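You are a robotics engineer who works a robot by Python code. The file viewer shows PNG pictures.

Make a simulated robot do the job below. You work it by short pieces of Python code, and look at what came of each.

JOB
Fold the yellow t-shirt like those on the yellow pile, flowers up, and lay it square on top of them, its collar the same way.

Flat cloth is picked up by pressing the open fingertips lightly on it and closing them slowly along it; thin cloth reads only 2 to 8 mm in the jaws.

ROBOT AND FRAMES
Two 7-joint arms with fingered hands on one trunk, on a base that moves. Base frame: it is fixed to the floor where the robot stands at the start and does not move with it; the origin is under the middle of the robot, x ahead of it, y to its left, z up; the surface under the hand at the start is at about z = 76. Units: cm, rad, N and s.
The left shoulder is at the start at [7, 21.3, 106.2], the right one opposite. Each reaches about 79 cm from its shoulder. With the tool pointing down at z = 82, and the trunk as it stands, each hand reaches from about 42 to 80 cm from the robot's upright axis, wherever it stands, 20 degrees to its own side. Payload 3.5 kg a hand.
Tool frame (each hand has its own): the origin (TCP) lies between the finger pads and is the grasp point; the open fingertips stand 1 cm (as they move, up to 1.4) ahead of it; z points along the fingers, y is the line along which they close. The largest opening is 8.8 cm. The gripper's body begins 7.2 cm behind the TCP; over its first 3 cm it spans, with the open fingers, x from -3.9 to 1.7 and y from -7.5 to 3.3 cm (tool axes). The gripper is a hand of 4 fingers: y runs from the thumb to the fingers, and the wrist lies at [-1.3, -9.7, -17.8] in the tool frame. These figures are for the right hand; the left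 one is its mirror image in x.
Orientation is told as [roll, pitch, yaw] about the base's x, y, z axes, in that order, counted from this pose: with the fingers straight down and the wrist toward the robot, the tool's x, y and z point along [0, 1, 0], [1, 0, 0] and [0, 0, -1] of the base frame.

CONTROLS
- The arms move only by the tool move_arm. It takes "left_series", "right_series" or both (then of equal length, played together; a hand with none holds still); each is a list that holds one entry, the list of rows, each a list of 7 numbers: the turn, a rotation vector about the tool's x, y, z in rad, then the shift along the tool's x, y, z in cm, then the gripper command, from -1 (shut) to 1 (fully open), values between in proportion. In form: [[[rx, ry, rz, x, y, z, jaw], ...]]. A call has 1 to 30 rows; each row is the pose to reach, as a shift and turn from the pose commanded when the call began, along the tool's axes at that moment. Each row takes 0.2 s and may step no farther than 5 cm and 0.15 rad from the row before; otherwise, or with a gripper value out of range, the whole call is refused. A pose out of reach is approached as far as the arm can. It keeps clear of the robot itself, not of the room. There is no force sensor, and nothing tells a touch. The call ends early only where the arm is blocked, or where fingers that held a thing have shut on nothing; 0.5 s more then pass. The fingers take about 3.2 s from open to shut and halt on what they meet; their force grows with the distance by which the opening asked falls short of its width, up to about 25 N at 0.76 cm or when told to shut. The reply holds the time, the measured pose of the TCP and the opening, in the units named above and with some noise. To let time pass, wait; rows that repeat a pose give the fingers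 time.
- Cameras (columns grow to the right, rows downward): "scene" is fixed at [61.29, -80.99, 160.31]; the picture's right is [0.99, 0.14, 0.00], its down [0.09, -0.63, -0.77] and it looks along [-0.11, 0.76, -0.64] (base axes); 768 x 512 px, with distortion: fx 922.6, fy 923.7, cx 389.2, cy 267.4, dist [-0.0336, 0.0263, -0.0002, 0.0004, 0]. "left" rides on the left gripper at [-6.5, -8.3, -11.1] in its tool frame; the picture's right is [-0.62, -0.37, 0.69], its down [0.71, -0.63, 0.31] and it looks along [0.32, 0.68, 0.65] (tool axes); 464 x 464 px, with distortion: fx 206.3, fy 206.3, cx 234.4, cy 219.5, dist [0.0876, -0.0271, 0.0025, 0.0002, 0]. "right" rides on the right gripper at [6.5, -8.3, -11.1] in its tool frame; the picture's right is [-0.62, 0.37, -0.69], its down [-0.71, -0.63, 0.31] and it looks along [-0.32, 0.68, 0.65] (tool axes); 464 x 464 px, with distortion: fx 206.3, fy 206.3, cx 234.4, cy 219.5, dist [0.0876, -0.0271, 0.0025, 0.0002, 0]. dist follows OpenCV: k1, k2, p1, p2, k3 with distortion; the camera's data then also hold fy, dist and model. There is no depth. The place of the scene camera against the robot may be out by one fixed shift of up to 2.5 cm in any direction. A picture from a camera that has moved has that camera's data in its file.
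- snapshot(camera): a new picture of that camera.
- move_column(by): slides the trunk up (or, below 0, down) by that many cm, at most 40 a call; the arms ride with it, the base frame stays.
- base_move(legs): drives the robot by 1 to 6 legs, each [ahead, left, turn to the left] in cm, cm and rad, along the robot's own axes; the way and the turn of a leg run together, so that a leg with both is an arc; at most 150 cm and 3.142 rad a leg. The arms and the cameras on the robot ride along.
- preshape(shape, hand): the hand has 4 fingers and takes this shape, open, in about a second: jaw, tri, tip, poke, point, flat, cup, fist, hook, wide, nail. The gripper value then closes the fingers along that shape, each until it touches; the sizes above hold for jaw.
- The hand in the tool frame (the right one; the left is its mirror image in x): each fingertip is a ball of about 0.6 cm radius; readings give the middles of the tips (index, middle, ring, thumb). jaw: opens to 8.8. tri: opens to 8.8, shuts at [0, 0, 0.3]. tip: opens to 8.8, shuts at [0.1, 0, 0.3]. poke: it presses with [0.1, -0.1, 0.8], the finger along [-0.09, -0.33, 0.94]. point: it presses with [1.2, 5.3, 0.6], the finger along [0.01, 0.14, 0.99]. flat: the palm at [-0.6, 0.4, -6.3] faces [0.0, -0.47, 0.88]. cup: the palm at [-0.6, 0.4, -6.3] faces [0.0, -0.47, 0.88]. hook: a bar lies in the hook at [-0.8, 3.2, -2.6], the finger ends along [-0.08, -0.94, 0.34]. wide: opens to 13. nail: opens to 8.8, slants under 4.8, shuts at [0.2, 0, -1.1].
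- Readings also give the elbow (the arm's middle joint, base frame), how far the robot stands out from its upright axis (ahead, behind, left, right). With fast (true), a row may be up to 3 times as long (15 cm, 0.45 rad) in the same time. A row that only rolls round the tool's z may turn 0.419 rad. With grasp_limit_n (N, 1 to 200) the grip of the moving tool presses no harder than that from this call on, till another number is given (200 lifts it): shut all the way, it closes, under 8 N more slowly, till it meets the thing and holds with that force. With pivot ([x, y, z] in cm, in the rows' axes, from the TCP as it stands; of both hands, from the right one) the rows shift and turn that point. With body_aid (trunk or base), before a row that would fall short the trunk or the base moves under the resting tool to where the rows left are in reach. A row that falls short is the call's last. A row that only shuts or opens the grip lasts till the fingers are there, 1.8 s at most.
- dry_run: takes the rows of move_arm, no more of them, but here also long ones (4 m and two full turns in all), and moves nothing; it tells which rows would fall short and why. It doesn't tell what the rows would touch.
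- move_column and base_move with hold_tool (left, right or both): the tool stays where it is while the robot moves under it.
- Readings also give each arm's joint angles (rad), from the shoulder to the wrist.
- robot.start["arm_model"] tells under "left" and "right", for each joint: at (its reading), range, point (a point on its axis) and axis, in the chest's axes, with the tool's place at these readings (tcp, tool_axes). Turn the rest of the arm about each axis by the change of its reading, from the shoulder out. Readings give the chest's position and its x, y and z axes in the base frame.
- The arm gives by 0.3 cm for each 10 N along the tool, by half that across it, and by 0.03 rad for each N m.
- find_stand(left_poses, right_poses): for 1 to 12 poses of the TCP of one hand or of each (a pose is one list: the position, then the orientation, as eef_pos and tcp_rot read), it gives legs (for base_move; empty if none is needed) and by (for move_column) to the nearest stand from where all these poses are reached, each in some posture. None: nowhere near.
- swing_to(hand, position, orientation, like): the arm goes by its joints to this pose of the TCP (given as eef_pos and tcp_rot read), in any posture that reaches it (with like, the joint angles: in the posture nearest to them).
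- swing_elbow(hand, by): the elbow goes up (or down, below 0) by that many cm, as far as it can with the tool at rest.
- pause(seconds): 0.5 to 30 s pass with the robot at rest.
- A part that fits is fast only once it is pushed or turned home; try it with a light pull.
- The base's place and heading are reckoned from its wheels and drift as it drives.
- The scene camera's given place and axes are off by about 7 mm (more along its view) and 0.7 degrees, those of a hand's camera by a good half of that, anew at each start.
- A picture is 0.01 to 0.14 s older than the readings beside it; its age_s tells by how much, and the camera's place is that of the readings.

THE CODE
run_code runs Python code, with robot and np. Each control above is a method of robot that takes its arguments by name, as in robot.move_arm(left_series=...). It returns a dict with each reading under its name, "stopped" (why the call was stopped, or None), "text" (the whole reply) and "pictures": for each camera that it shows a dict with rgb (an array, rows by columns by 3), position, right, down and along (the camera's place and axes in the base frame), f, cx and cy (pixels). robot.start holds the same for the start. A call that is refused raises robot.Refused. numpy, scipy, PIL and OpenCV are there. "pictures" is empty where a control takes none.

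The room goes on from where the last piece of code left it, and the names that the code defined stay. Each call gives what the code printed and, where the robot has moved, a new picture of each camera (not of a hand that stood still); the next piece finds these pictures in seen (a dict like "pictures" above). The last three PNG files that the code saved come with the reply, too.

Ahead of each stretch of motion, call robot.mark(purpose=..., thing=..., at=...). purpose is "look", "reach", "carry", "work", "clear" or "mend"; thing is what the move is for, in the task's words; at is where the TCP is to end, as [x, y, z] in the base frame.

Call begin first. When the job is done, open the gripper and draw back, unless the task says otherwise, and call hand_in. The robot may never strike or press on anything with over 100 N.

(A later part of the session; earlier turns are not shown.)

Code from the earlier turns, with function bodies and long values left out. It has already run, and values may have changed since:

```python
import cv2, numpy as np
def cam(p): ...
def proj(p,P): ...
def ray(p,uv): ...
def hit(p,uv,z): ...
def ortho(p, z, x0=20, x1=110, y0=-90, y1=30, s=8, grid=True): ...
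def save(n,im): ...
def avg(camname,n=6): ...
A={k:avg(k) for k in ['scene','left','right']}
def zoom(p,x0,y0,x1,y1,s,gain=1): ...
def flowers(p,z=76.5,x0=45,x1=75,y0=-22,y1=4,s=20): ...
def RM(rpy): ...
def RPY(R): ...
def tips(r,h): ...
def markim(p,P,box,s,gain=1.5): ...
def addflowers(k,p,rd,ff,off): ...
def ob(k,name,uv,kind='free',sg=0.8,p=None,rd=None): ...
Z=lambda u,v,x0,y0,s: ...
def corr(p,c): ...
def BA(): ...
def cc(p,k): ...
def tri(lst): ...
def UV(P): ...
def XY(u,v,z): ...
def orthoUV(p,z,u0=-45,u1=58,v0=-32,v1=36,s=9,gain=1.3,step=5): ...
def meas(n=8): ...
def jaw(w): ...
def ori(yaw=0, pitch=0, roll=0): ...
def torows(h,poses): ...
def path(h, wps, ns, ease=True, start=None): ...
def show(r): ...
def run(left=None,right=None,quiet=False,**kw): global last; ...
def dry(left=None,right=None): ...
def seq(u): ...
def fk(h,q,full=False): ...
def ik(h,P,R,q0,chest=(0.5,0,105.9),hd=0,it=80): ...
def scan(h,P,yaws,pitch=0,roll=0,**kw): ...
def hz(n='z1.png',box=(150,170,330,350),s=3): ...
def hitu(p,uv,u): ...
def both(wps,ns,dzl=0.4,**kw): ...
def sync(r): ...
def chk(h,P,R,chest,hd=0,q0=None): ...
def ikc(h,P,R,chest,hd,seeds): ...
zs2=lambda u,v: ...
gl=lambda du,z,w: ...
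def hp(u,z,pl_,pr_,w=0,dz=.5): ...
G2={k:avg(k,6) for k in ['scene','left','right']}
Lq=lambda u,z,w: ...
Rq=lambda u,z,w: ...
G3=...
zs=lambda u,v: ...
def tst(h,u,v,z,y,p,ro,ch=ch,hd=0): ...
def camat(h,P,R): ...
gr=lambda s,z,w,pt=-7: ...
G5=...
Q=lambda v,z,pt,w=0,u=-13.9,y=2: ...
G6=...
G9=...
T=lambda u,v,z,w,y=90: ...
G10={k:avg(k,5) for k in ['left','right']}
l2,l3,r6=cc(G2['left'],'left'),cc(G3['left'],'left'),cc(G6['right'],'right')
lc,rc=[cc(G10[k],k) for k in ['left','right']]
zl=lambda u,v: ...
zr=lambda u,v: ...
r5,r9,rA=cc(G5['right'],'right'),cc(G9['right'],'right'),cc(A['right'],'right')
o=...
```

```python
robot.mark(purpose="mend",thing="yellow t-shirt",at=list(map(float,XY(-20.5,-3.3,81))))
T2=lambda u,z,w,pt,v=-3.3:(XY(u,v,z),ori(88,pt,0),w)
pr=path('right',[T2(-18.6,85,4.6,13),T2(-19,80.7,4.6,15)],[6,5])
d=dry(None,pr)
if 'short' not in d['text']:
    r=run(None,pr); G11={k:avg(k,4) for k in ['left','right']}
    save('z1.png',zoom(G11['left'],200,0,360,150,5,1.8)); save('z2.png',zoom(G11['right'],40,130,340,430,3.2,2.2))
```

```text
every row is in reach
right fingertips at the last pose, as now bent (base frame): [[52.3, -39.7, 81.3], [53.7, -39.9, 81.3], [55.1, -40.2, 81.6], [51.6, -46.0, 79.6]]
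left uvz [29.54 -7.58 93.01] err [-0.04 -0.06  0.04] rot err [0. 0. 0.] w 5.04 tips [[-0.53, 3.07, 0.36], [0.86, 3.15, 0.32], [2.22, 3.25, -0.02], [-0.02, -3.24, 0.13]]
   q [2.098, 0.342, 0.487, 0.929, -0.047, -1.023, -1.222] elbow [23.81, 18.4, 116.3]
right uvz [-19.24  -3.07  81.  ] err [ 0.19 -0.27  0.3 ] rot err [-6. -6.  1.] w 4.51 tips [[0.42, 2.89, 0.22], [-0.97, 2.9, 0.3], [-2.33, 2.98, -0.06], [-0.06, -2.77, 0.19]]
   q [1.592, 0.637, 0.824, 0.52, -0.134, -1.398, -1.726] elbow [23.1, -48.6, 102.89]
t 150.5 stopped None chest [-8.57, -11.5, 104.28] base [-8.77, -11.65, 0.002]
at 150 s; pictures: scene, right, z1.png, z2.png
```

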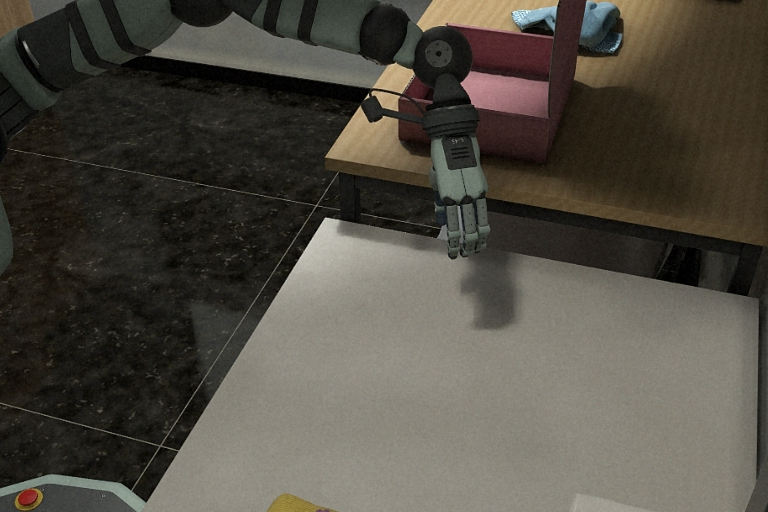

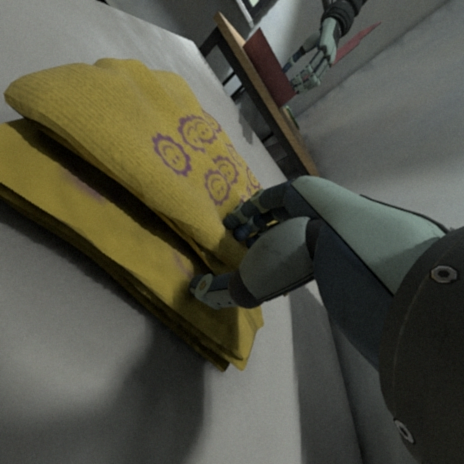

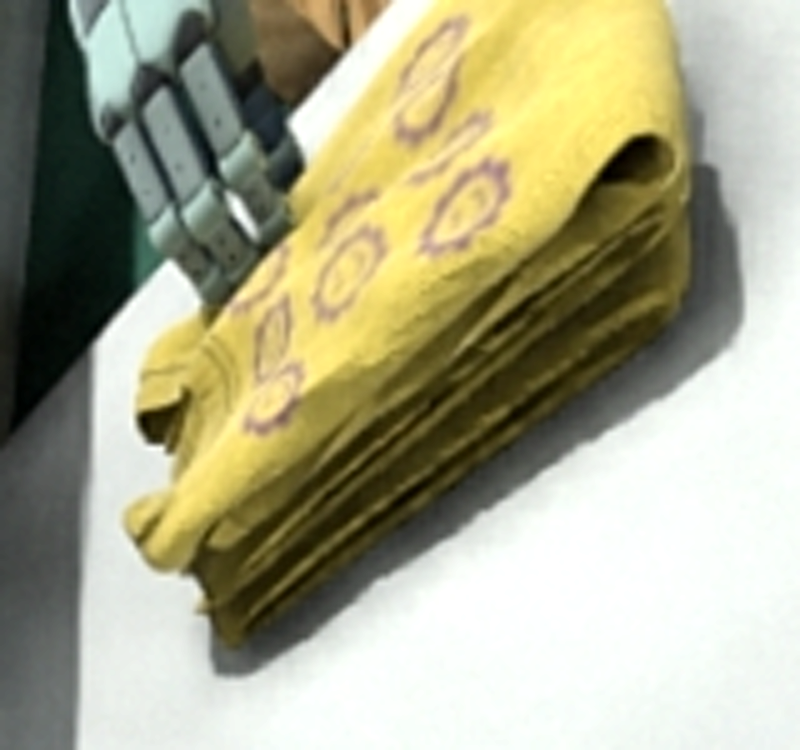

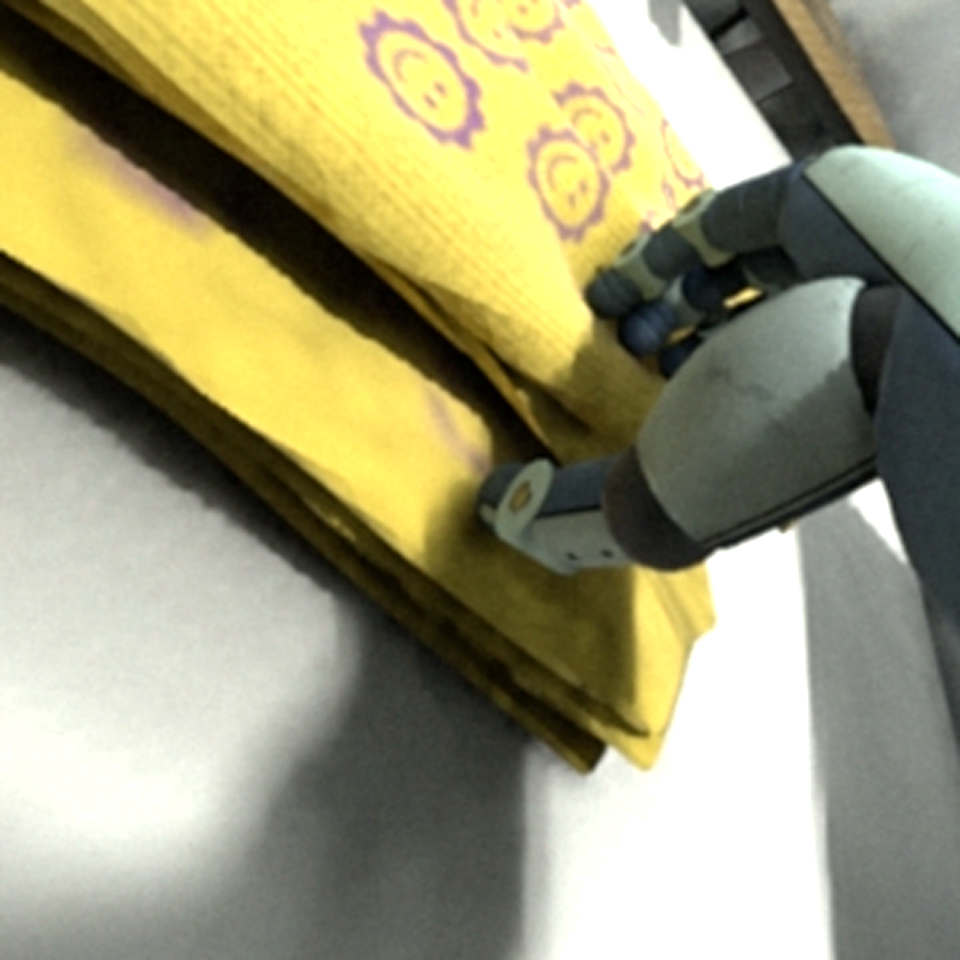

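```python
ws=[4.0,3.4,2.8,2.2,1.6,0,0]
pr=[T2(-19+min((4.6-w)/2,1.7),80.75-.015*i,w,15+.7*i) for i,w in enumerate(ws)]
r=run(None,pr); save('z2.png',zoom(avg('right',3),40,130,340,430,3.2,2.2))
if r['right_gripper_width']<1.8:
    r=run(None,path('right',[T2(-18,81.3,0,19),T2(-20.2,81.4,0,18)],[3,6])); G12={k:avg(k,4) for k in ['left','right']}
    save('z1.png',np.hstack([zoom(G11['left'],210,0,350,140,4,1.8),zoom(G12['left'],210,0,350,140,4,1.8)])); save('z3.png',zoom(G12['right'],0,20,340,400,2.6,2.2))
```

```text
left uvz [29.48 -7.64 93.04] err [-0.11 -0.1   0.07] rot err [ 1. -2.  0.] w 5.04 tips [[-0.53, 3.07, 0.36], [0.86, 3.15, 0.32], [2.22, 3.25, -0.02], [-0.02, -3.24, 0.13]]
   q [2.098, 0.342, 0.487, 0.929, -0.047, -1.023, -1.222] elbow [23.81, 18.4, 116.3]
right uvz [-17.68  -3.1   81.02] err [ 0.14 -0.41  0.36] rot err [ 2. -7.  0.] w 1.44 tips [[0.33, 1.38, 0.33], [-0.9, 1.46, 0.36], [-2.34, 0.9, 0.06], [0.17, -0.11, -0.19]]
   q [1.543, 0.639, 0.923, 0.511, -0.141, -1.405, -1.723] elbow [23.09, -48.51, 101.89]
t 152.5 stopped None chest [-8.63, -11.54, 104.28] base [-8.76, -11.65, 0.002]
left uvz [29.56 -7.57 93.  ] err [-0.03 -0.04  0.03] rot err [0. 0. 0.] w 5.04 tips [[-0.53, 3.07, 0.36], [0.86, 3.15, 0.32], [2.22, 3.25, -0.02], [-0.02, -3.24, 0.13]]
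   q [2.1, 0.342, 0.487, 0.932, -0.047, -1.023, -1.222] elbow [23.81, 18.4, 116.3]
right uvz [-20.44  -3.06  81.38] err [ 0.2  -0.28 -0.02] rot err [ 5. -3. -0.] w 0.62 tips [[0.56, 1.32, 0.36], [-0.99, 1.08, 0.41], [-2.32, 0.49, 0.03], [0.32, -0.16, 0.03]]
   q [1.501, 0.607, 0.944, 0.339, -0.117, -1.531, -1.754] elbow [23.41, -47.71, 100.79]
t 155.2 stopped None chest [-8.49, -11.5, 104.28] base [-8.76, -11.65, 0.002]
at 155 s; pictures: scene, right, z2.png, z1.png, z3.png
```

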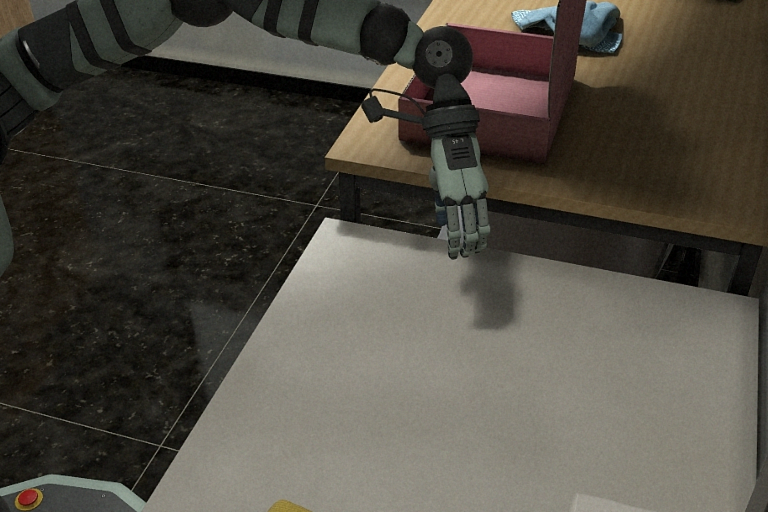

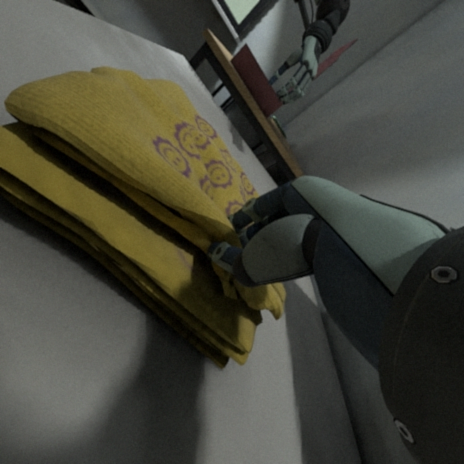

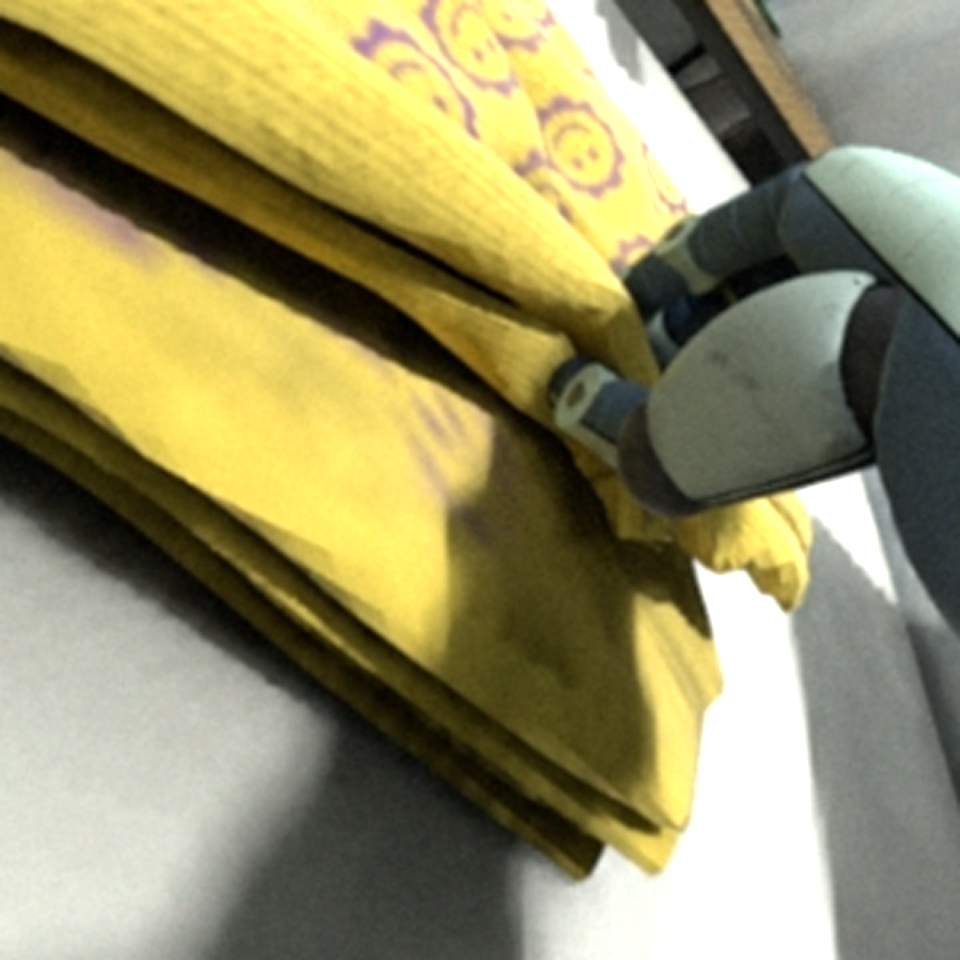

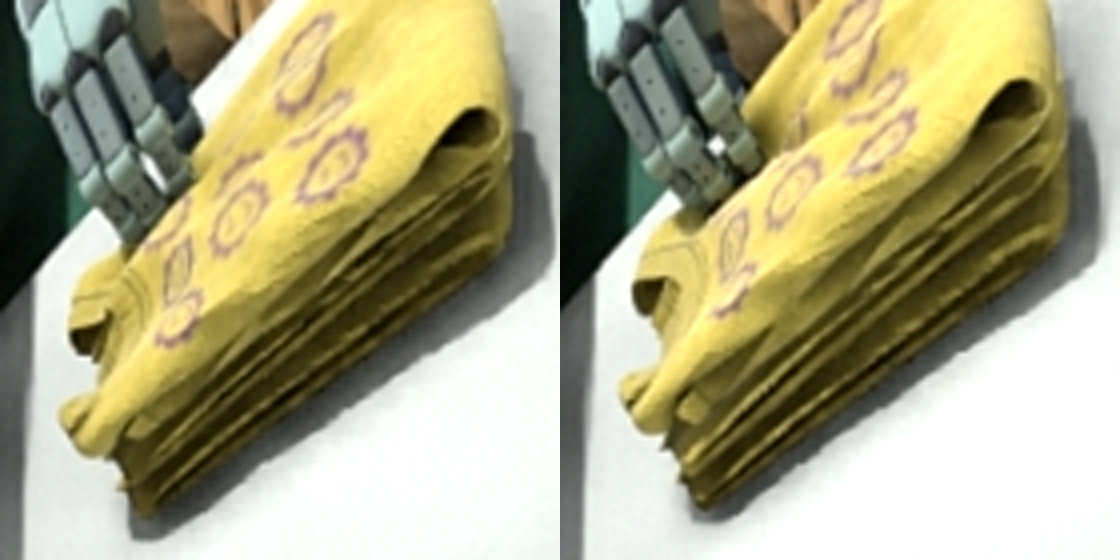

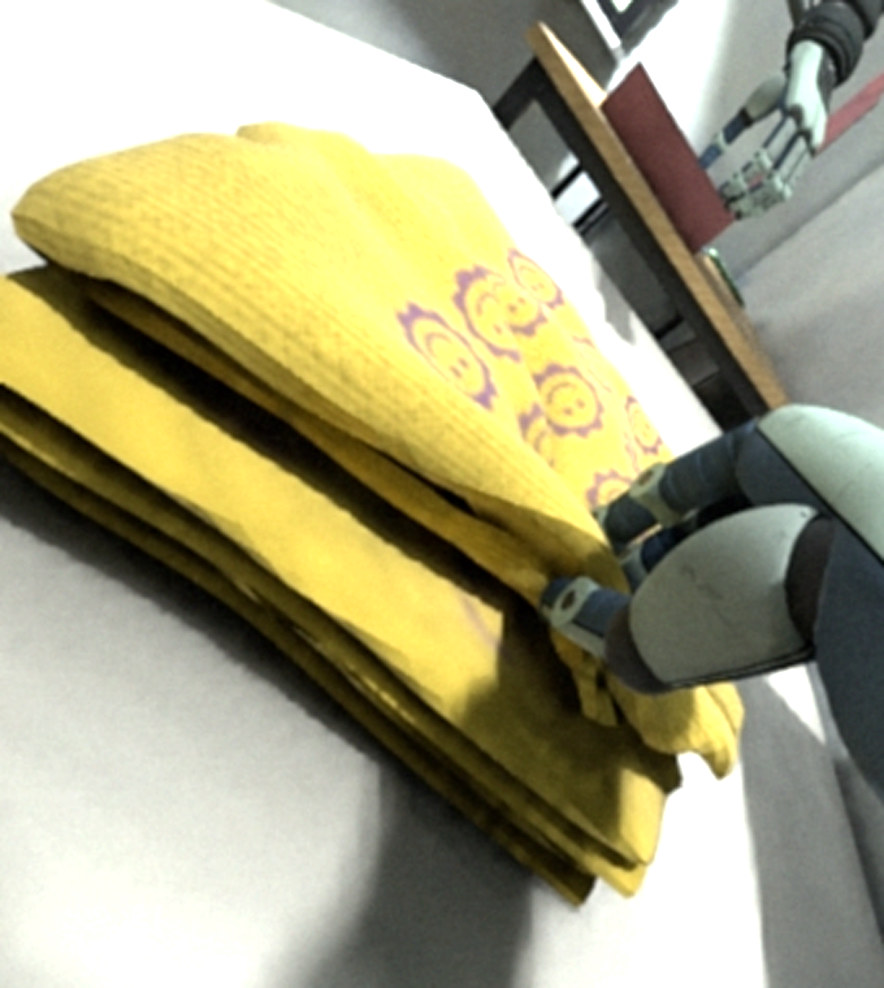

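```python
for bx,by in [(-8.8,-11.6),(-5,-12),(-3,-12),(-3,-15),(-1,-14)]:
    ch=(bx+.7,by,104)
    print((bx,by),[(y,)+tuple(np.round([(o:=tst('left',-7.8,-3.3,81.5,y,20,0,ch))[0],o[1][3],o[1][5]],2).tolist()) for y in (-88,-75,-62)])
lc=cc(G12['left'],'left'); zl=lambda u,v:Z(u-560,v,210,0,4)
for z in (80,81,82): print(z,UV(hit(lc,[zl(690,425),zl(770,360),zl(860,255),zl(950,160)],z))[:,:2].ravel())
print('pile',UV(hit(lc,[zl(703,510),zl(1055,250)],76.4))[:,:2].ravel())
save('z1.png',zoom(G12['left'],210,0,350,140,7,2.2))
```

```text
(-8.8, -11.6) [(-88, 5.2, 0.32, -0.99), (-75, 4.2, 0.33, -0.83), (-62, 0.0, 0.42, -0.6)]
(-5, -12) [(-88, 4.0, 0.32, -1.02), (-75, 0.0, 0.57, -0.71), (-62, 0.0, 0.92, -0.32)]
(-3, -12) [(-88, 0.3, 0.23, -1.08), (-75, 0.0, 0.81, -0.57), (-62, 0.0, 1.07, -0.23)]
(-3, -15) [(-88, 0.0, 0.52, -0.97), (-75, 0.0, 0.94, -0.54), (-62, 0.0, 1.18, -0.21)]
(-1, -14) [(-88, 0.0, 0.73, -0.83), (-75, 0.0, 1.06, -0.45), (-62, 0.0, 1.26, -0.14)]
80 [ -7.16   2.66  -6.79  -2.59  -8.36  -7.69  -9.13 -12.01]
81 [ -5.46   1.77  -5.1   -3.25  -6.6   -8.13  -7.34 -12.27]
82 [ -3.75   0.89  -3.41  -3.91  -4.84  -8.57  -5.55 -12.53]
pile [ -5.78   4.95  -4.98 -14.21]
at 155 s; pictures: z1.png
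```

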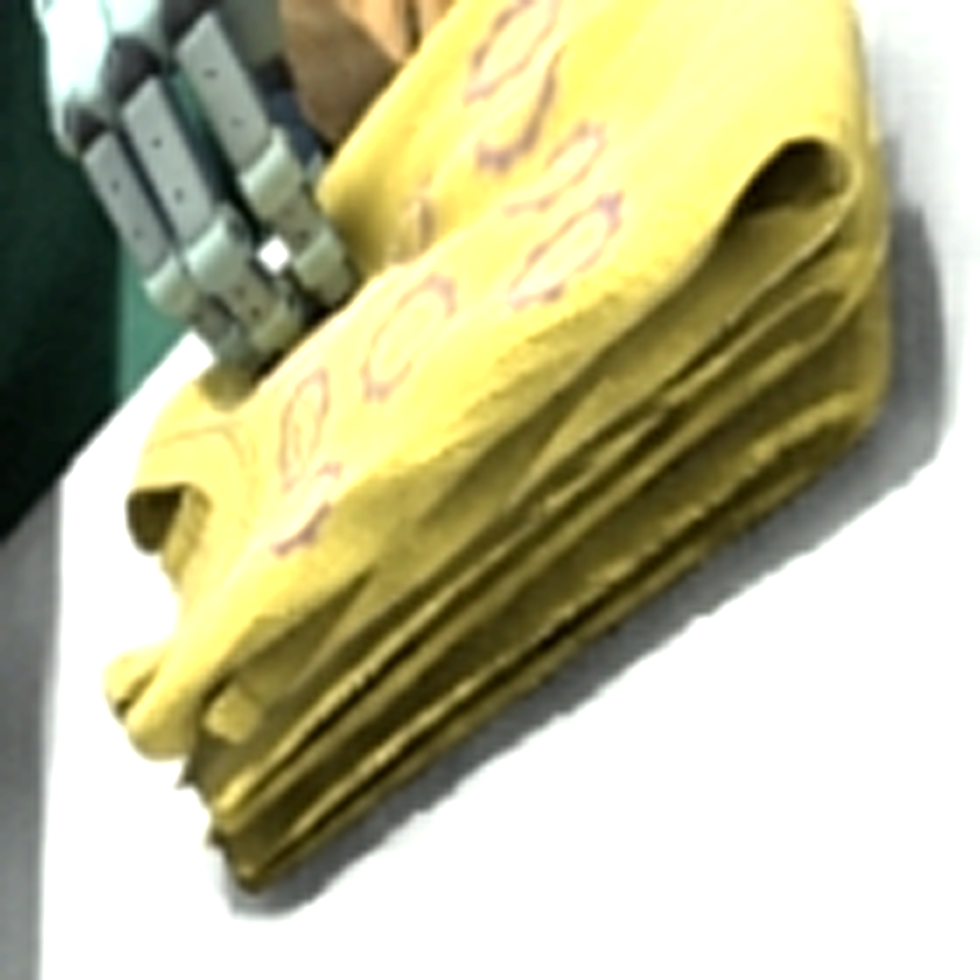

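```python
robot.mark(purpose="mend",thing="yellow t-shirt",at=list(map(float,XY(-8,-3.5,81.6))))
r=robot.base_move(legs=[[5.2,-1.2,0]],hold_tool='right'); last=r; show(r); sync(r)
TL=lambda u,z,w,pt,v=-3.6,y=-78:(XY(u,v,z),ori(y,pt,0),w)
pl=path('left',[TL(2,88.5,5.2,12,-4,-74),TL(-7,86,5.2,17)],[10,6])
d=dry(pl,None)
if 'short' not in d['text']:
    r=run(pl,None); G13={k:avg(k,4) for k in ['left','right']}
    save('z1.png',zoom(G13['left'],130,30,464,400,2.8,1.9)); save('z2.png',zoom(G13['right'],0,20,340,400,2.6,2.0)); save('z3.png',orthoUV(cc(G13['left'],'left'),81,-25,2,-20,12,26))
```

```text
left uvz [29.19 -2.28 93.04] err [ 5.14 -1.24  0.07] rot err [ 1. -2.  0.] w 5.04 tips [[-0.53, 3.07, 0.36], [0.86, 3.15, 0.32], [2.22, 3.25, -0.02], [-0.02, -3.24, 0.13]]
   q [2.1, 0.344, 0.487, 0.93, -0.047, -1.023, -1.222] elbow [28.99, 17.3, 116.31]
right uvz [-20.36  -3.24  81.47] err [ 0.03 -0.17  0.07] rot err [-1. -5. -5.] w 0.62 tips [[0.56, 1.32, 0.36], [-0.99, 1.08, 0.41], [-2.32, 0.49, 0.03], [0.32, -0.16, 0.03]]
   q [1.84, 0.892, 0.702, 1.07, -0.009, -1.169, -1.874] elbow [23.1, -55.8, 107.51]
t 157.1 stopped None chest [-3.38, -12.71, 104.27] base [-3.59, -12.46, -0.0]
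every row is in reach
left fingertips at the last pose, as now bent (base frame): [[53.5, -33.9, 86.5], [54.9, -33.8, 86.6], [56.3, -33.8, 86.9], [53.7, -27.8, 84.9]]
left uvz [-6.84 -3.6  85.99] err [ 0.02  0.15 -0.01] rot err [3. 2. 3.] w 5.21 tips [[-0.47, 3.21, 0.36], [0.88, 3.15, 0.3], [2.31, 3.25, -0.04], [0.05, -3.31, 0.3]]
   q [1.775, -0.169, 0.785, 0.78, -0.211, -0.717, -1.126] elbow [31.8, 1.6, 108.1]
right uvz [-20.37  -3.2   81.46] err [ 0.04 -0.02 -0.01] rot err [0. 2. 1.] w 0.62 tips [[0.56, 1.32, 0.36], [-0.99, 1.08, 0.41], [-2.32, 0.49, 0.03], [0.32, -0.16, 0.03]]
   q [1.841, 0.89, 0.702, 1.07, -0.007, -1.169, -1.873] elbow [23.1, -55.69, 107.49]
t 161.3 stopped None chest [-3.37, -12.82, 104.26] base [-3.59, -12.47, -0.0]
at 161 s; pictures: scene, left, z1.png, z2.png, z3.png
```

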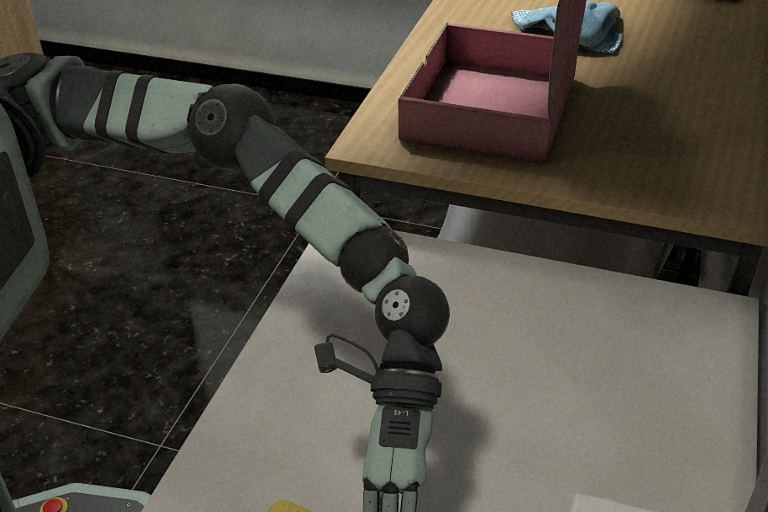

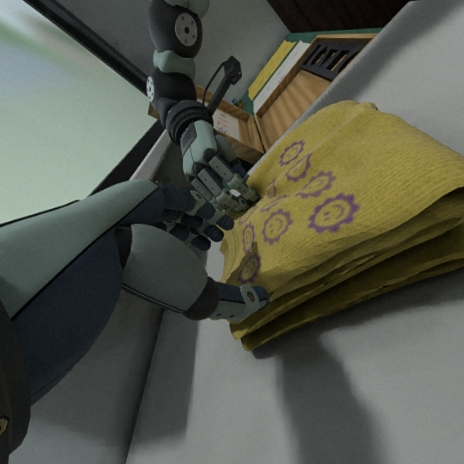

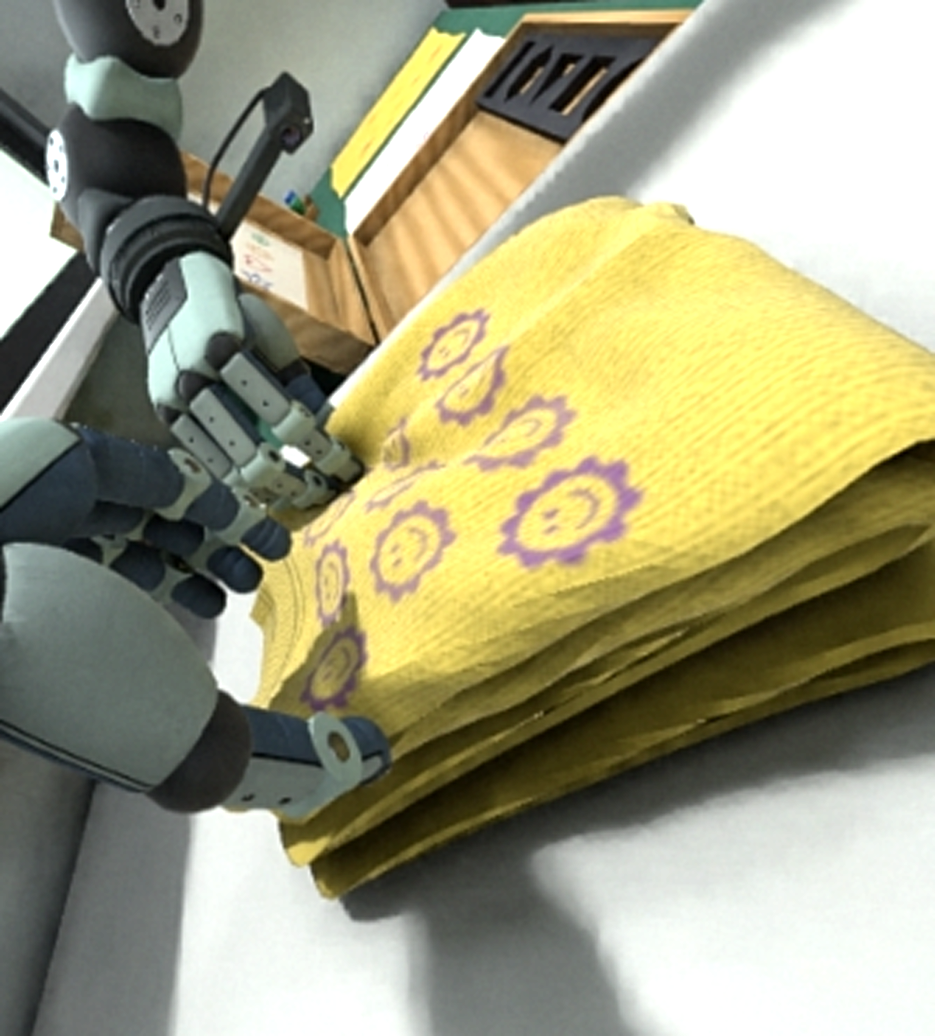

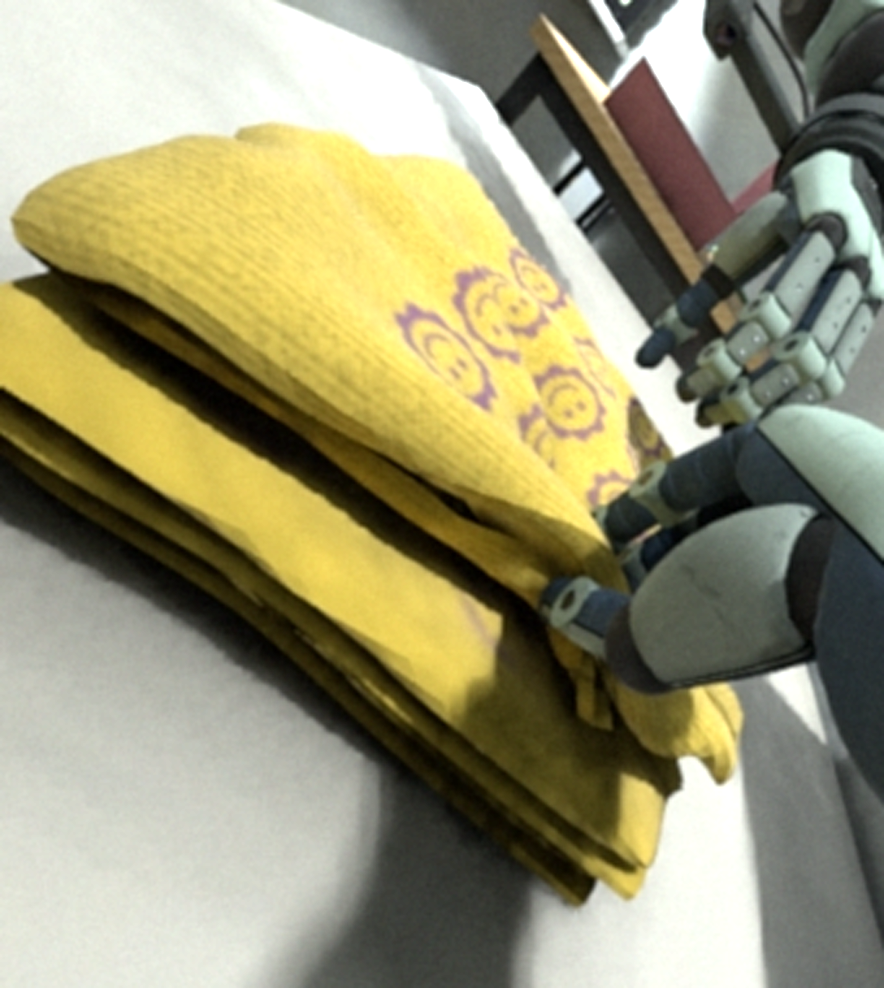

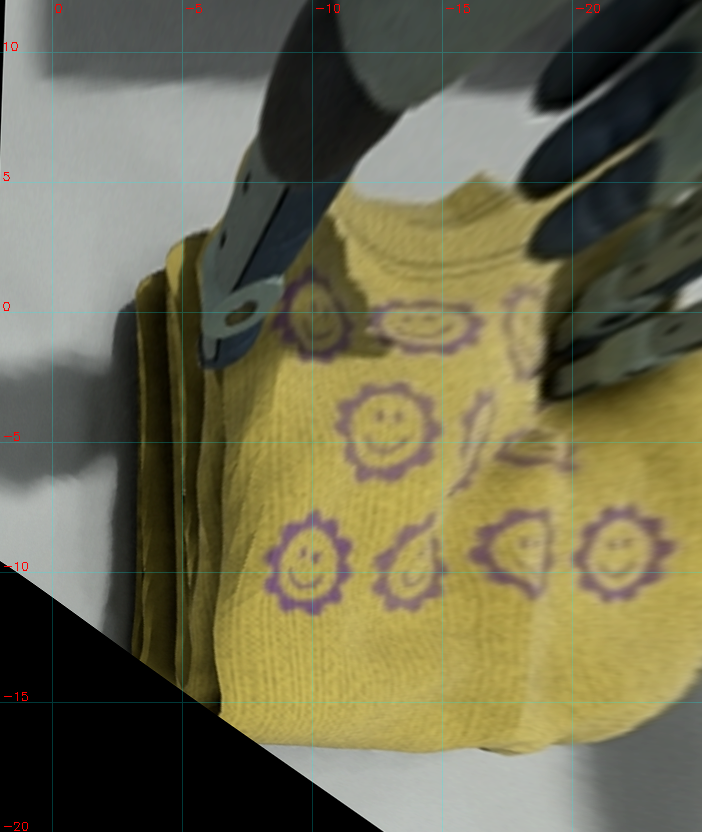

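```python
r=run(path('left',[TL(-7.3,81.6,5.2,18,-3.2)],[6]),None); G14={k:avg(k,4) for k in ['left','right']}
save('z1.png',zoom(G14['left'],180,130,440,400,3.6,2.2)); save('z2.png',zoom(G14['right'],100,60,340,330,3.4,1.8))
```

```text
left uvz [-7.15 -3.15 81.63] err [0.07 0.14 0.03] rot err [-4.  3.  2.] w 5.21 tips [[-0.45, 3.21, 0.35], [0.88, 3.15, 0.3], [2.31, 3.25, -0.04], [0.05, -3.31, 0.3]]
   q [1.637, -0.204, 0.77, 0.653, -0.243, -0.726, -1.173] elbow [31.8, 0.61, 104.09]
right uvz [-20.37  -3.2   81.46] err [ 0.04 -0.02 -0.01] rot err [0. 2. 1.] w 0.62 tips [[0.56, 1.32, 0.36], [-0.99, 1.08, 0.41], [-2.32, 0.49, 0.03], [0.32, -0.16, 0.03]]
   q [1.841, 0.89, 0.702, 1.07, -0.007, -1.169, -1.873] elbow [23.1, -55.69, 107.49]
t 163.1 stopped None chest [-3.38, -12.81, 104.26] base [-3.59, -12.47, -0.0]
at 163 s; pictures: scene, left, z1.png, z2.png
```

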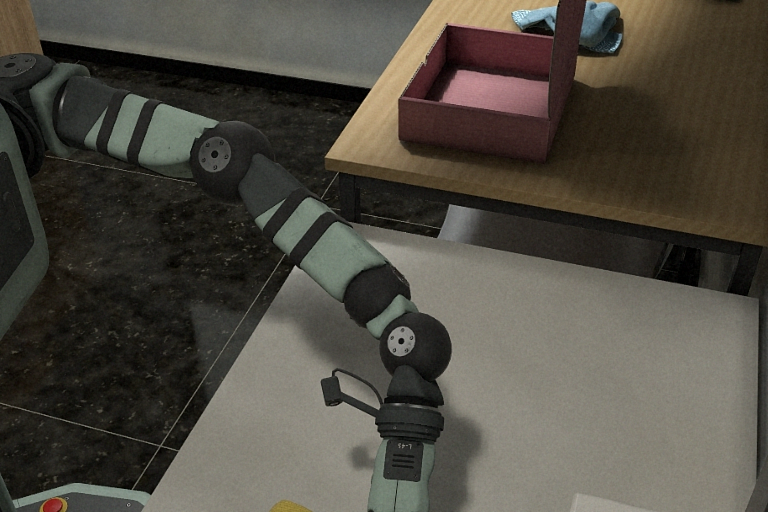

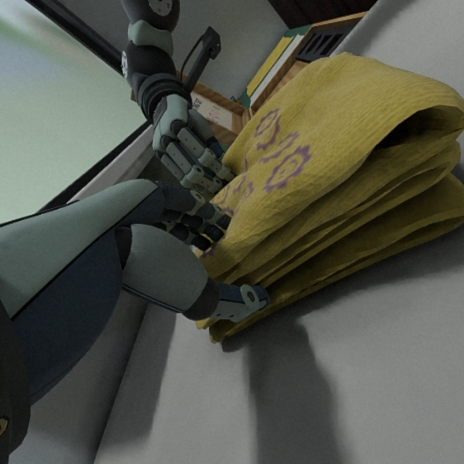

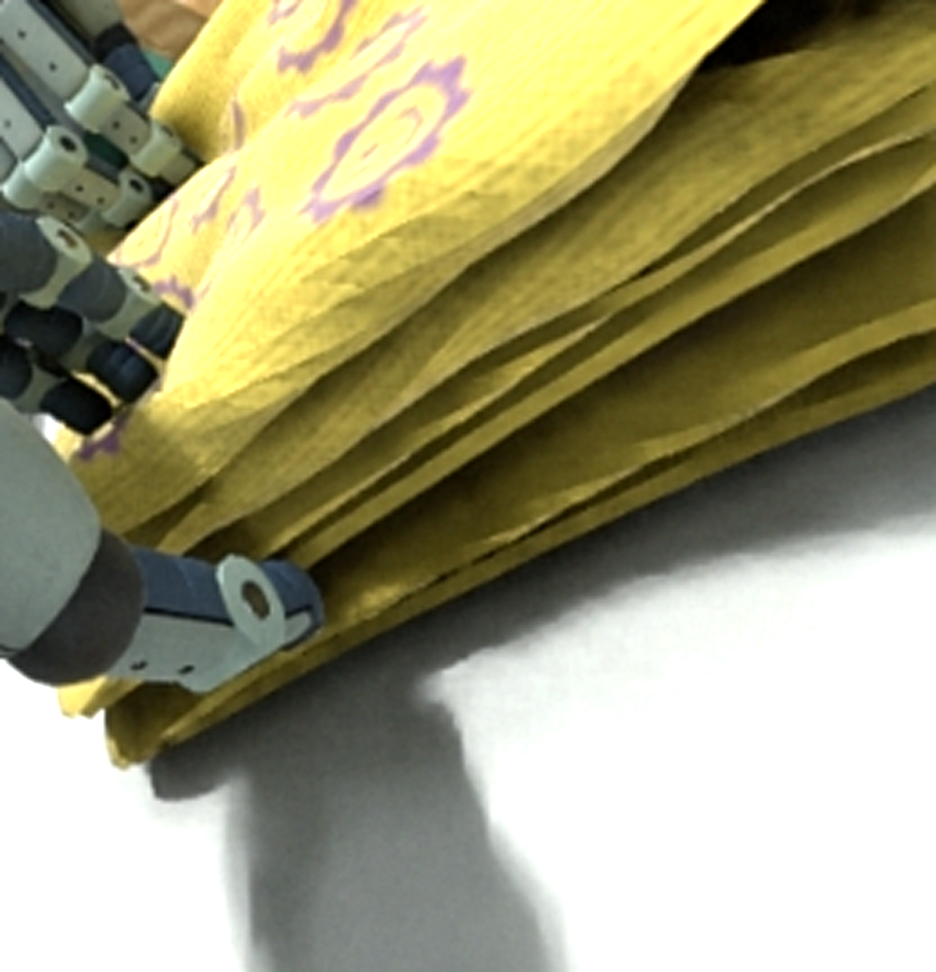

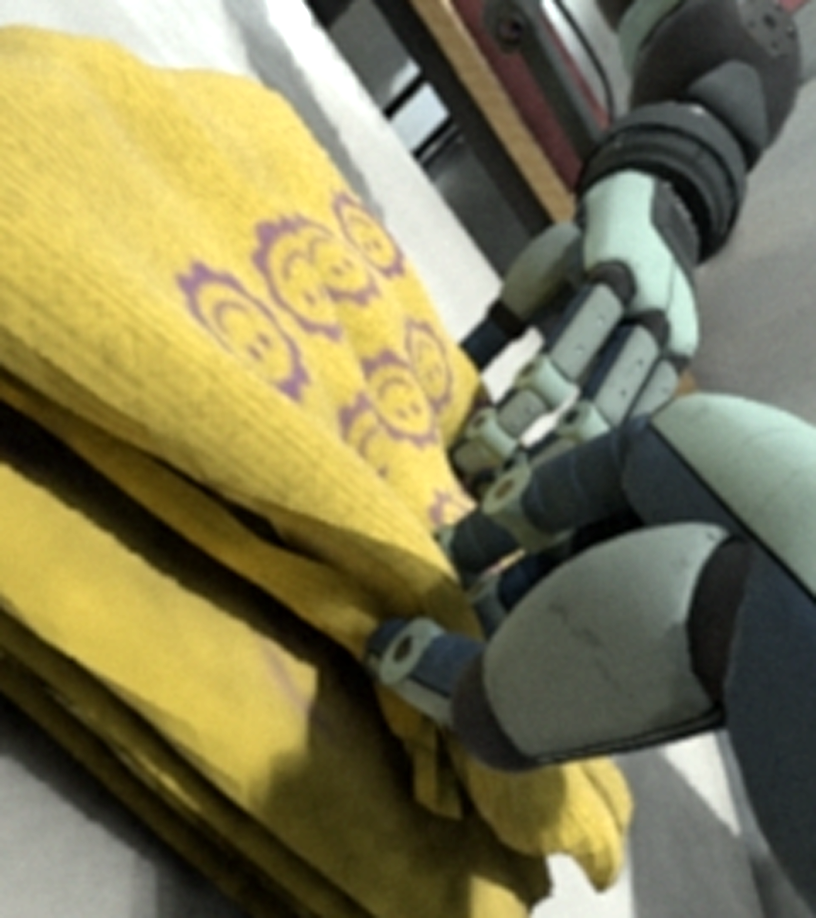

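```python
ws=[4.6,4.0,3.4,2.8,2.2,1.6,0,0]
pl=[TL(-7.3-min((5.2-w)*.3,1.2),81.6-.03*i,w,18+.4*i,-3.2) for i,w in enumerate(ws)]
r=run(pl,None); G15={k:avg(k,4) for k in ['left','right']}
save('z1.png',zoom(G15['left'],180,100,464,400,3.3,2.2)); save('z2.png',zoom(G15['right'],100,60,340,330,3.4,1.8))
```

```text
left uvz [-8.4  -3.08 81.85] err [0.13 0.08 0.46] rot err [ 0. -2. -2.] w 2.78 tips [[-0.49, 1.1, 0.43], [0.93, 1.22, 0.35], [2.34, 0.76, 0.14], [0.08, -3.6, 0.18]]
   q [1.604, -0.222, 0.794, 0.613, -0.264, -0.723, -1.18] elbow [31.7, 0.1, 103.19]
right uvz [-20.41  -3.24  81.49] err [-0.01 -0.05  0.02] rot err [0. 2. 1.] w 0.6 tips [[0.56, 1.32, 0.36], [-0.99, 1.08, 0.41], [-2.32, 0.49, 0.03], [0.32, -0.16, 0.03]]
   q [1.84, 0.89, 0.703, 1.068, -0.007, -1.171, -1.873] elbow [23.1, -55.69, 107.49]
t 165.1 stopped None chest [-3.45, -12.81, 104.28] base [-3.59, -12.47, -0.0]
at 165 s; pictures: scene, left, z1.png, z2.png
```

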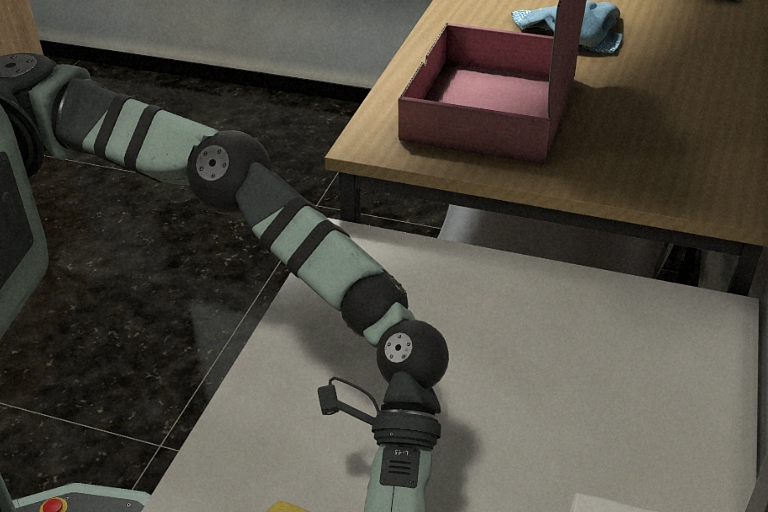

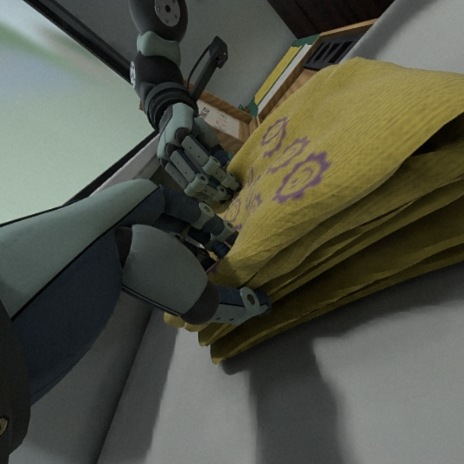

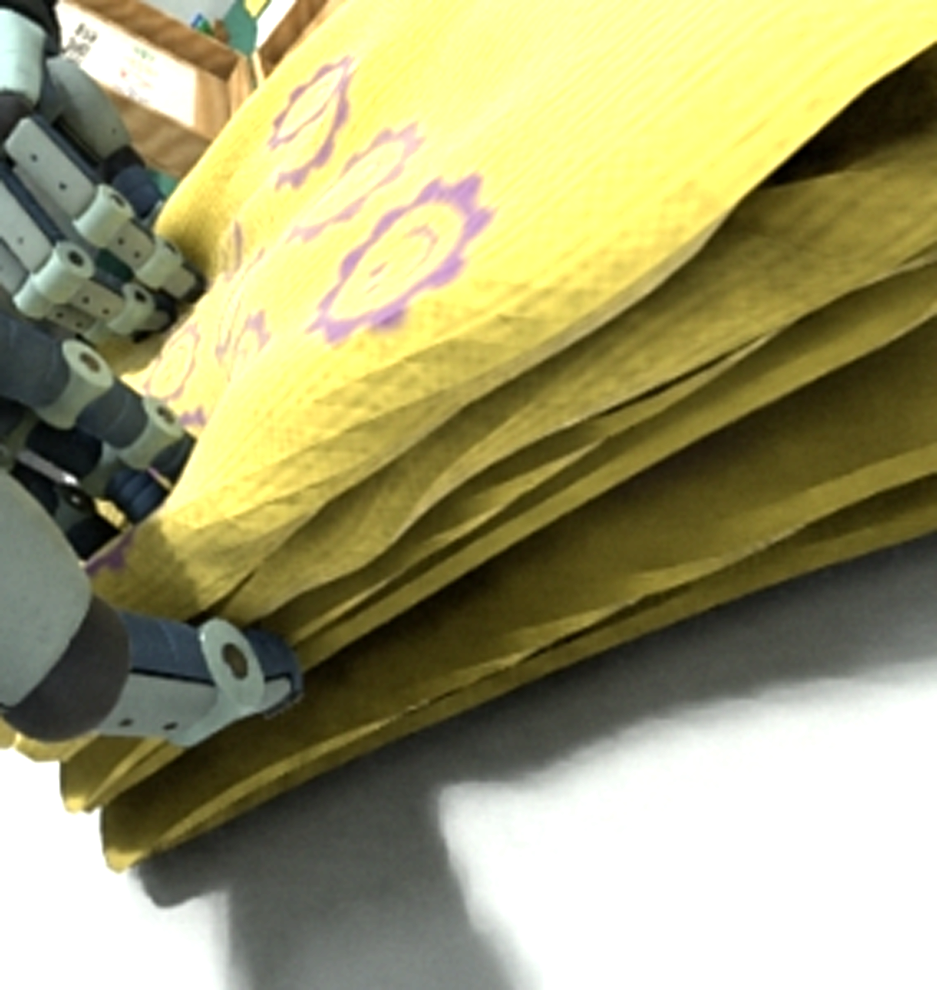

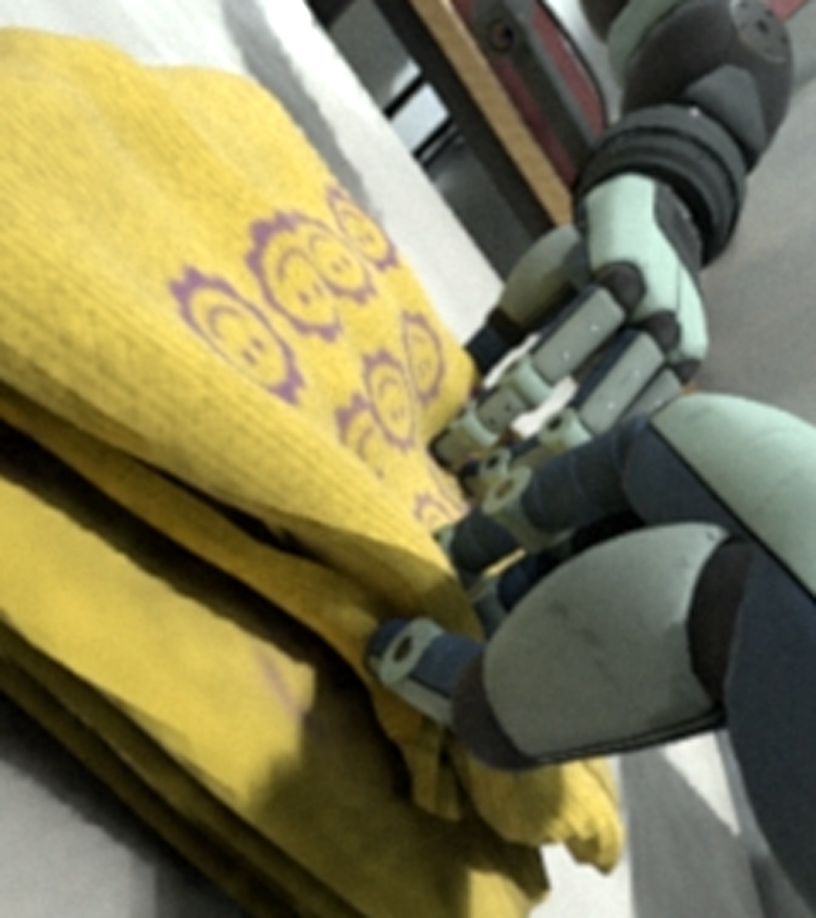

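```python
pl=[TL(-8.2,81.7,3.6,20,-3.2),TL(-8.0,82.0,4.6,19,-3.2),TL(-8.0,82.15,4.6,18,-3.2)]
pl+=[TL(u,z,w,18,-3.2) for u,z,w in [(-8.1,82.1,4.0),(-8.2,82.05,3.4),(-8.3,81.95,2.8),(-8.4,81.85,2.2),(-8.5,81.8,1.6),(-8.5,81.75,0),(-8.5,81.75,0)]]
r=run(pl,None); G15={k:avg(k,4) for k in ['left','right']}
save('z1.png',zoom(G15['left'],180,100,464,400,3.3,2.2)); save('z2.png',zoom(G15['right'],100,60,340,330,3.4,1.8))
```

```text
left uvz [-8.39 -3.09 81.92] err [0.12 0.09 0.17] rot err [-4. -2. -1.] w 1.34 tips [[-0.73, 1.27, 0.27], [0.86, 1.14, 0.24], [2.28, 1.23, 0.11], [-0.17, -0.37, -0.06]]
   q [1.625, -0.243, 0.773, 0.602, -0.232, -0.74, -1.164] elbow [31.5, -0.5, 103.79]
right uvz [-20.4   -3.2   81.51] err [ 0.03 -0.05  0.04] rot err [0. 2. 1.] w 0.6 tips [[0.56, 1.32, 0.36], [-0.99, 1.08, 0.41], [-2.32, 0.49, 0.03], [0.32, -0.16, 0.03]]
   q [1.843, 0.89, 0.702, 1.072, -0.007, -1.169, -1.873] elbow [23.1, -55.69, 107.49]
t 169.9 stopped None chest [-3.36, -12.87, 104.28] base [-3.59, -12.47, -0.0]
at 170 s; pictures: scene, left, z1.png, z2.png
```

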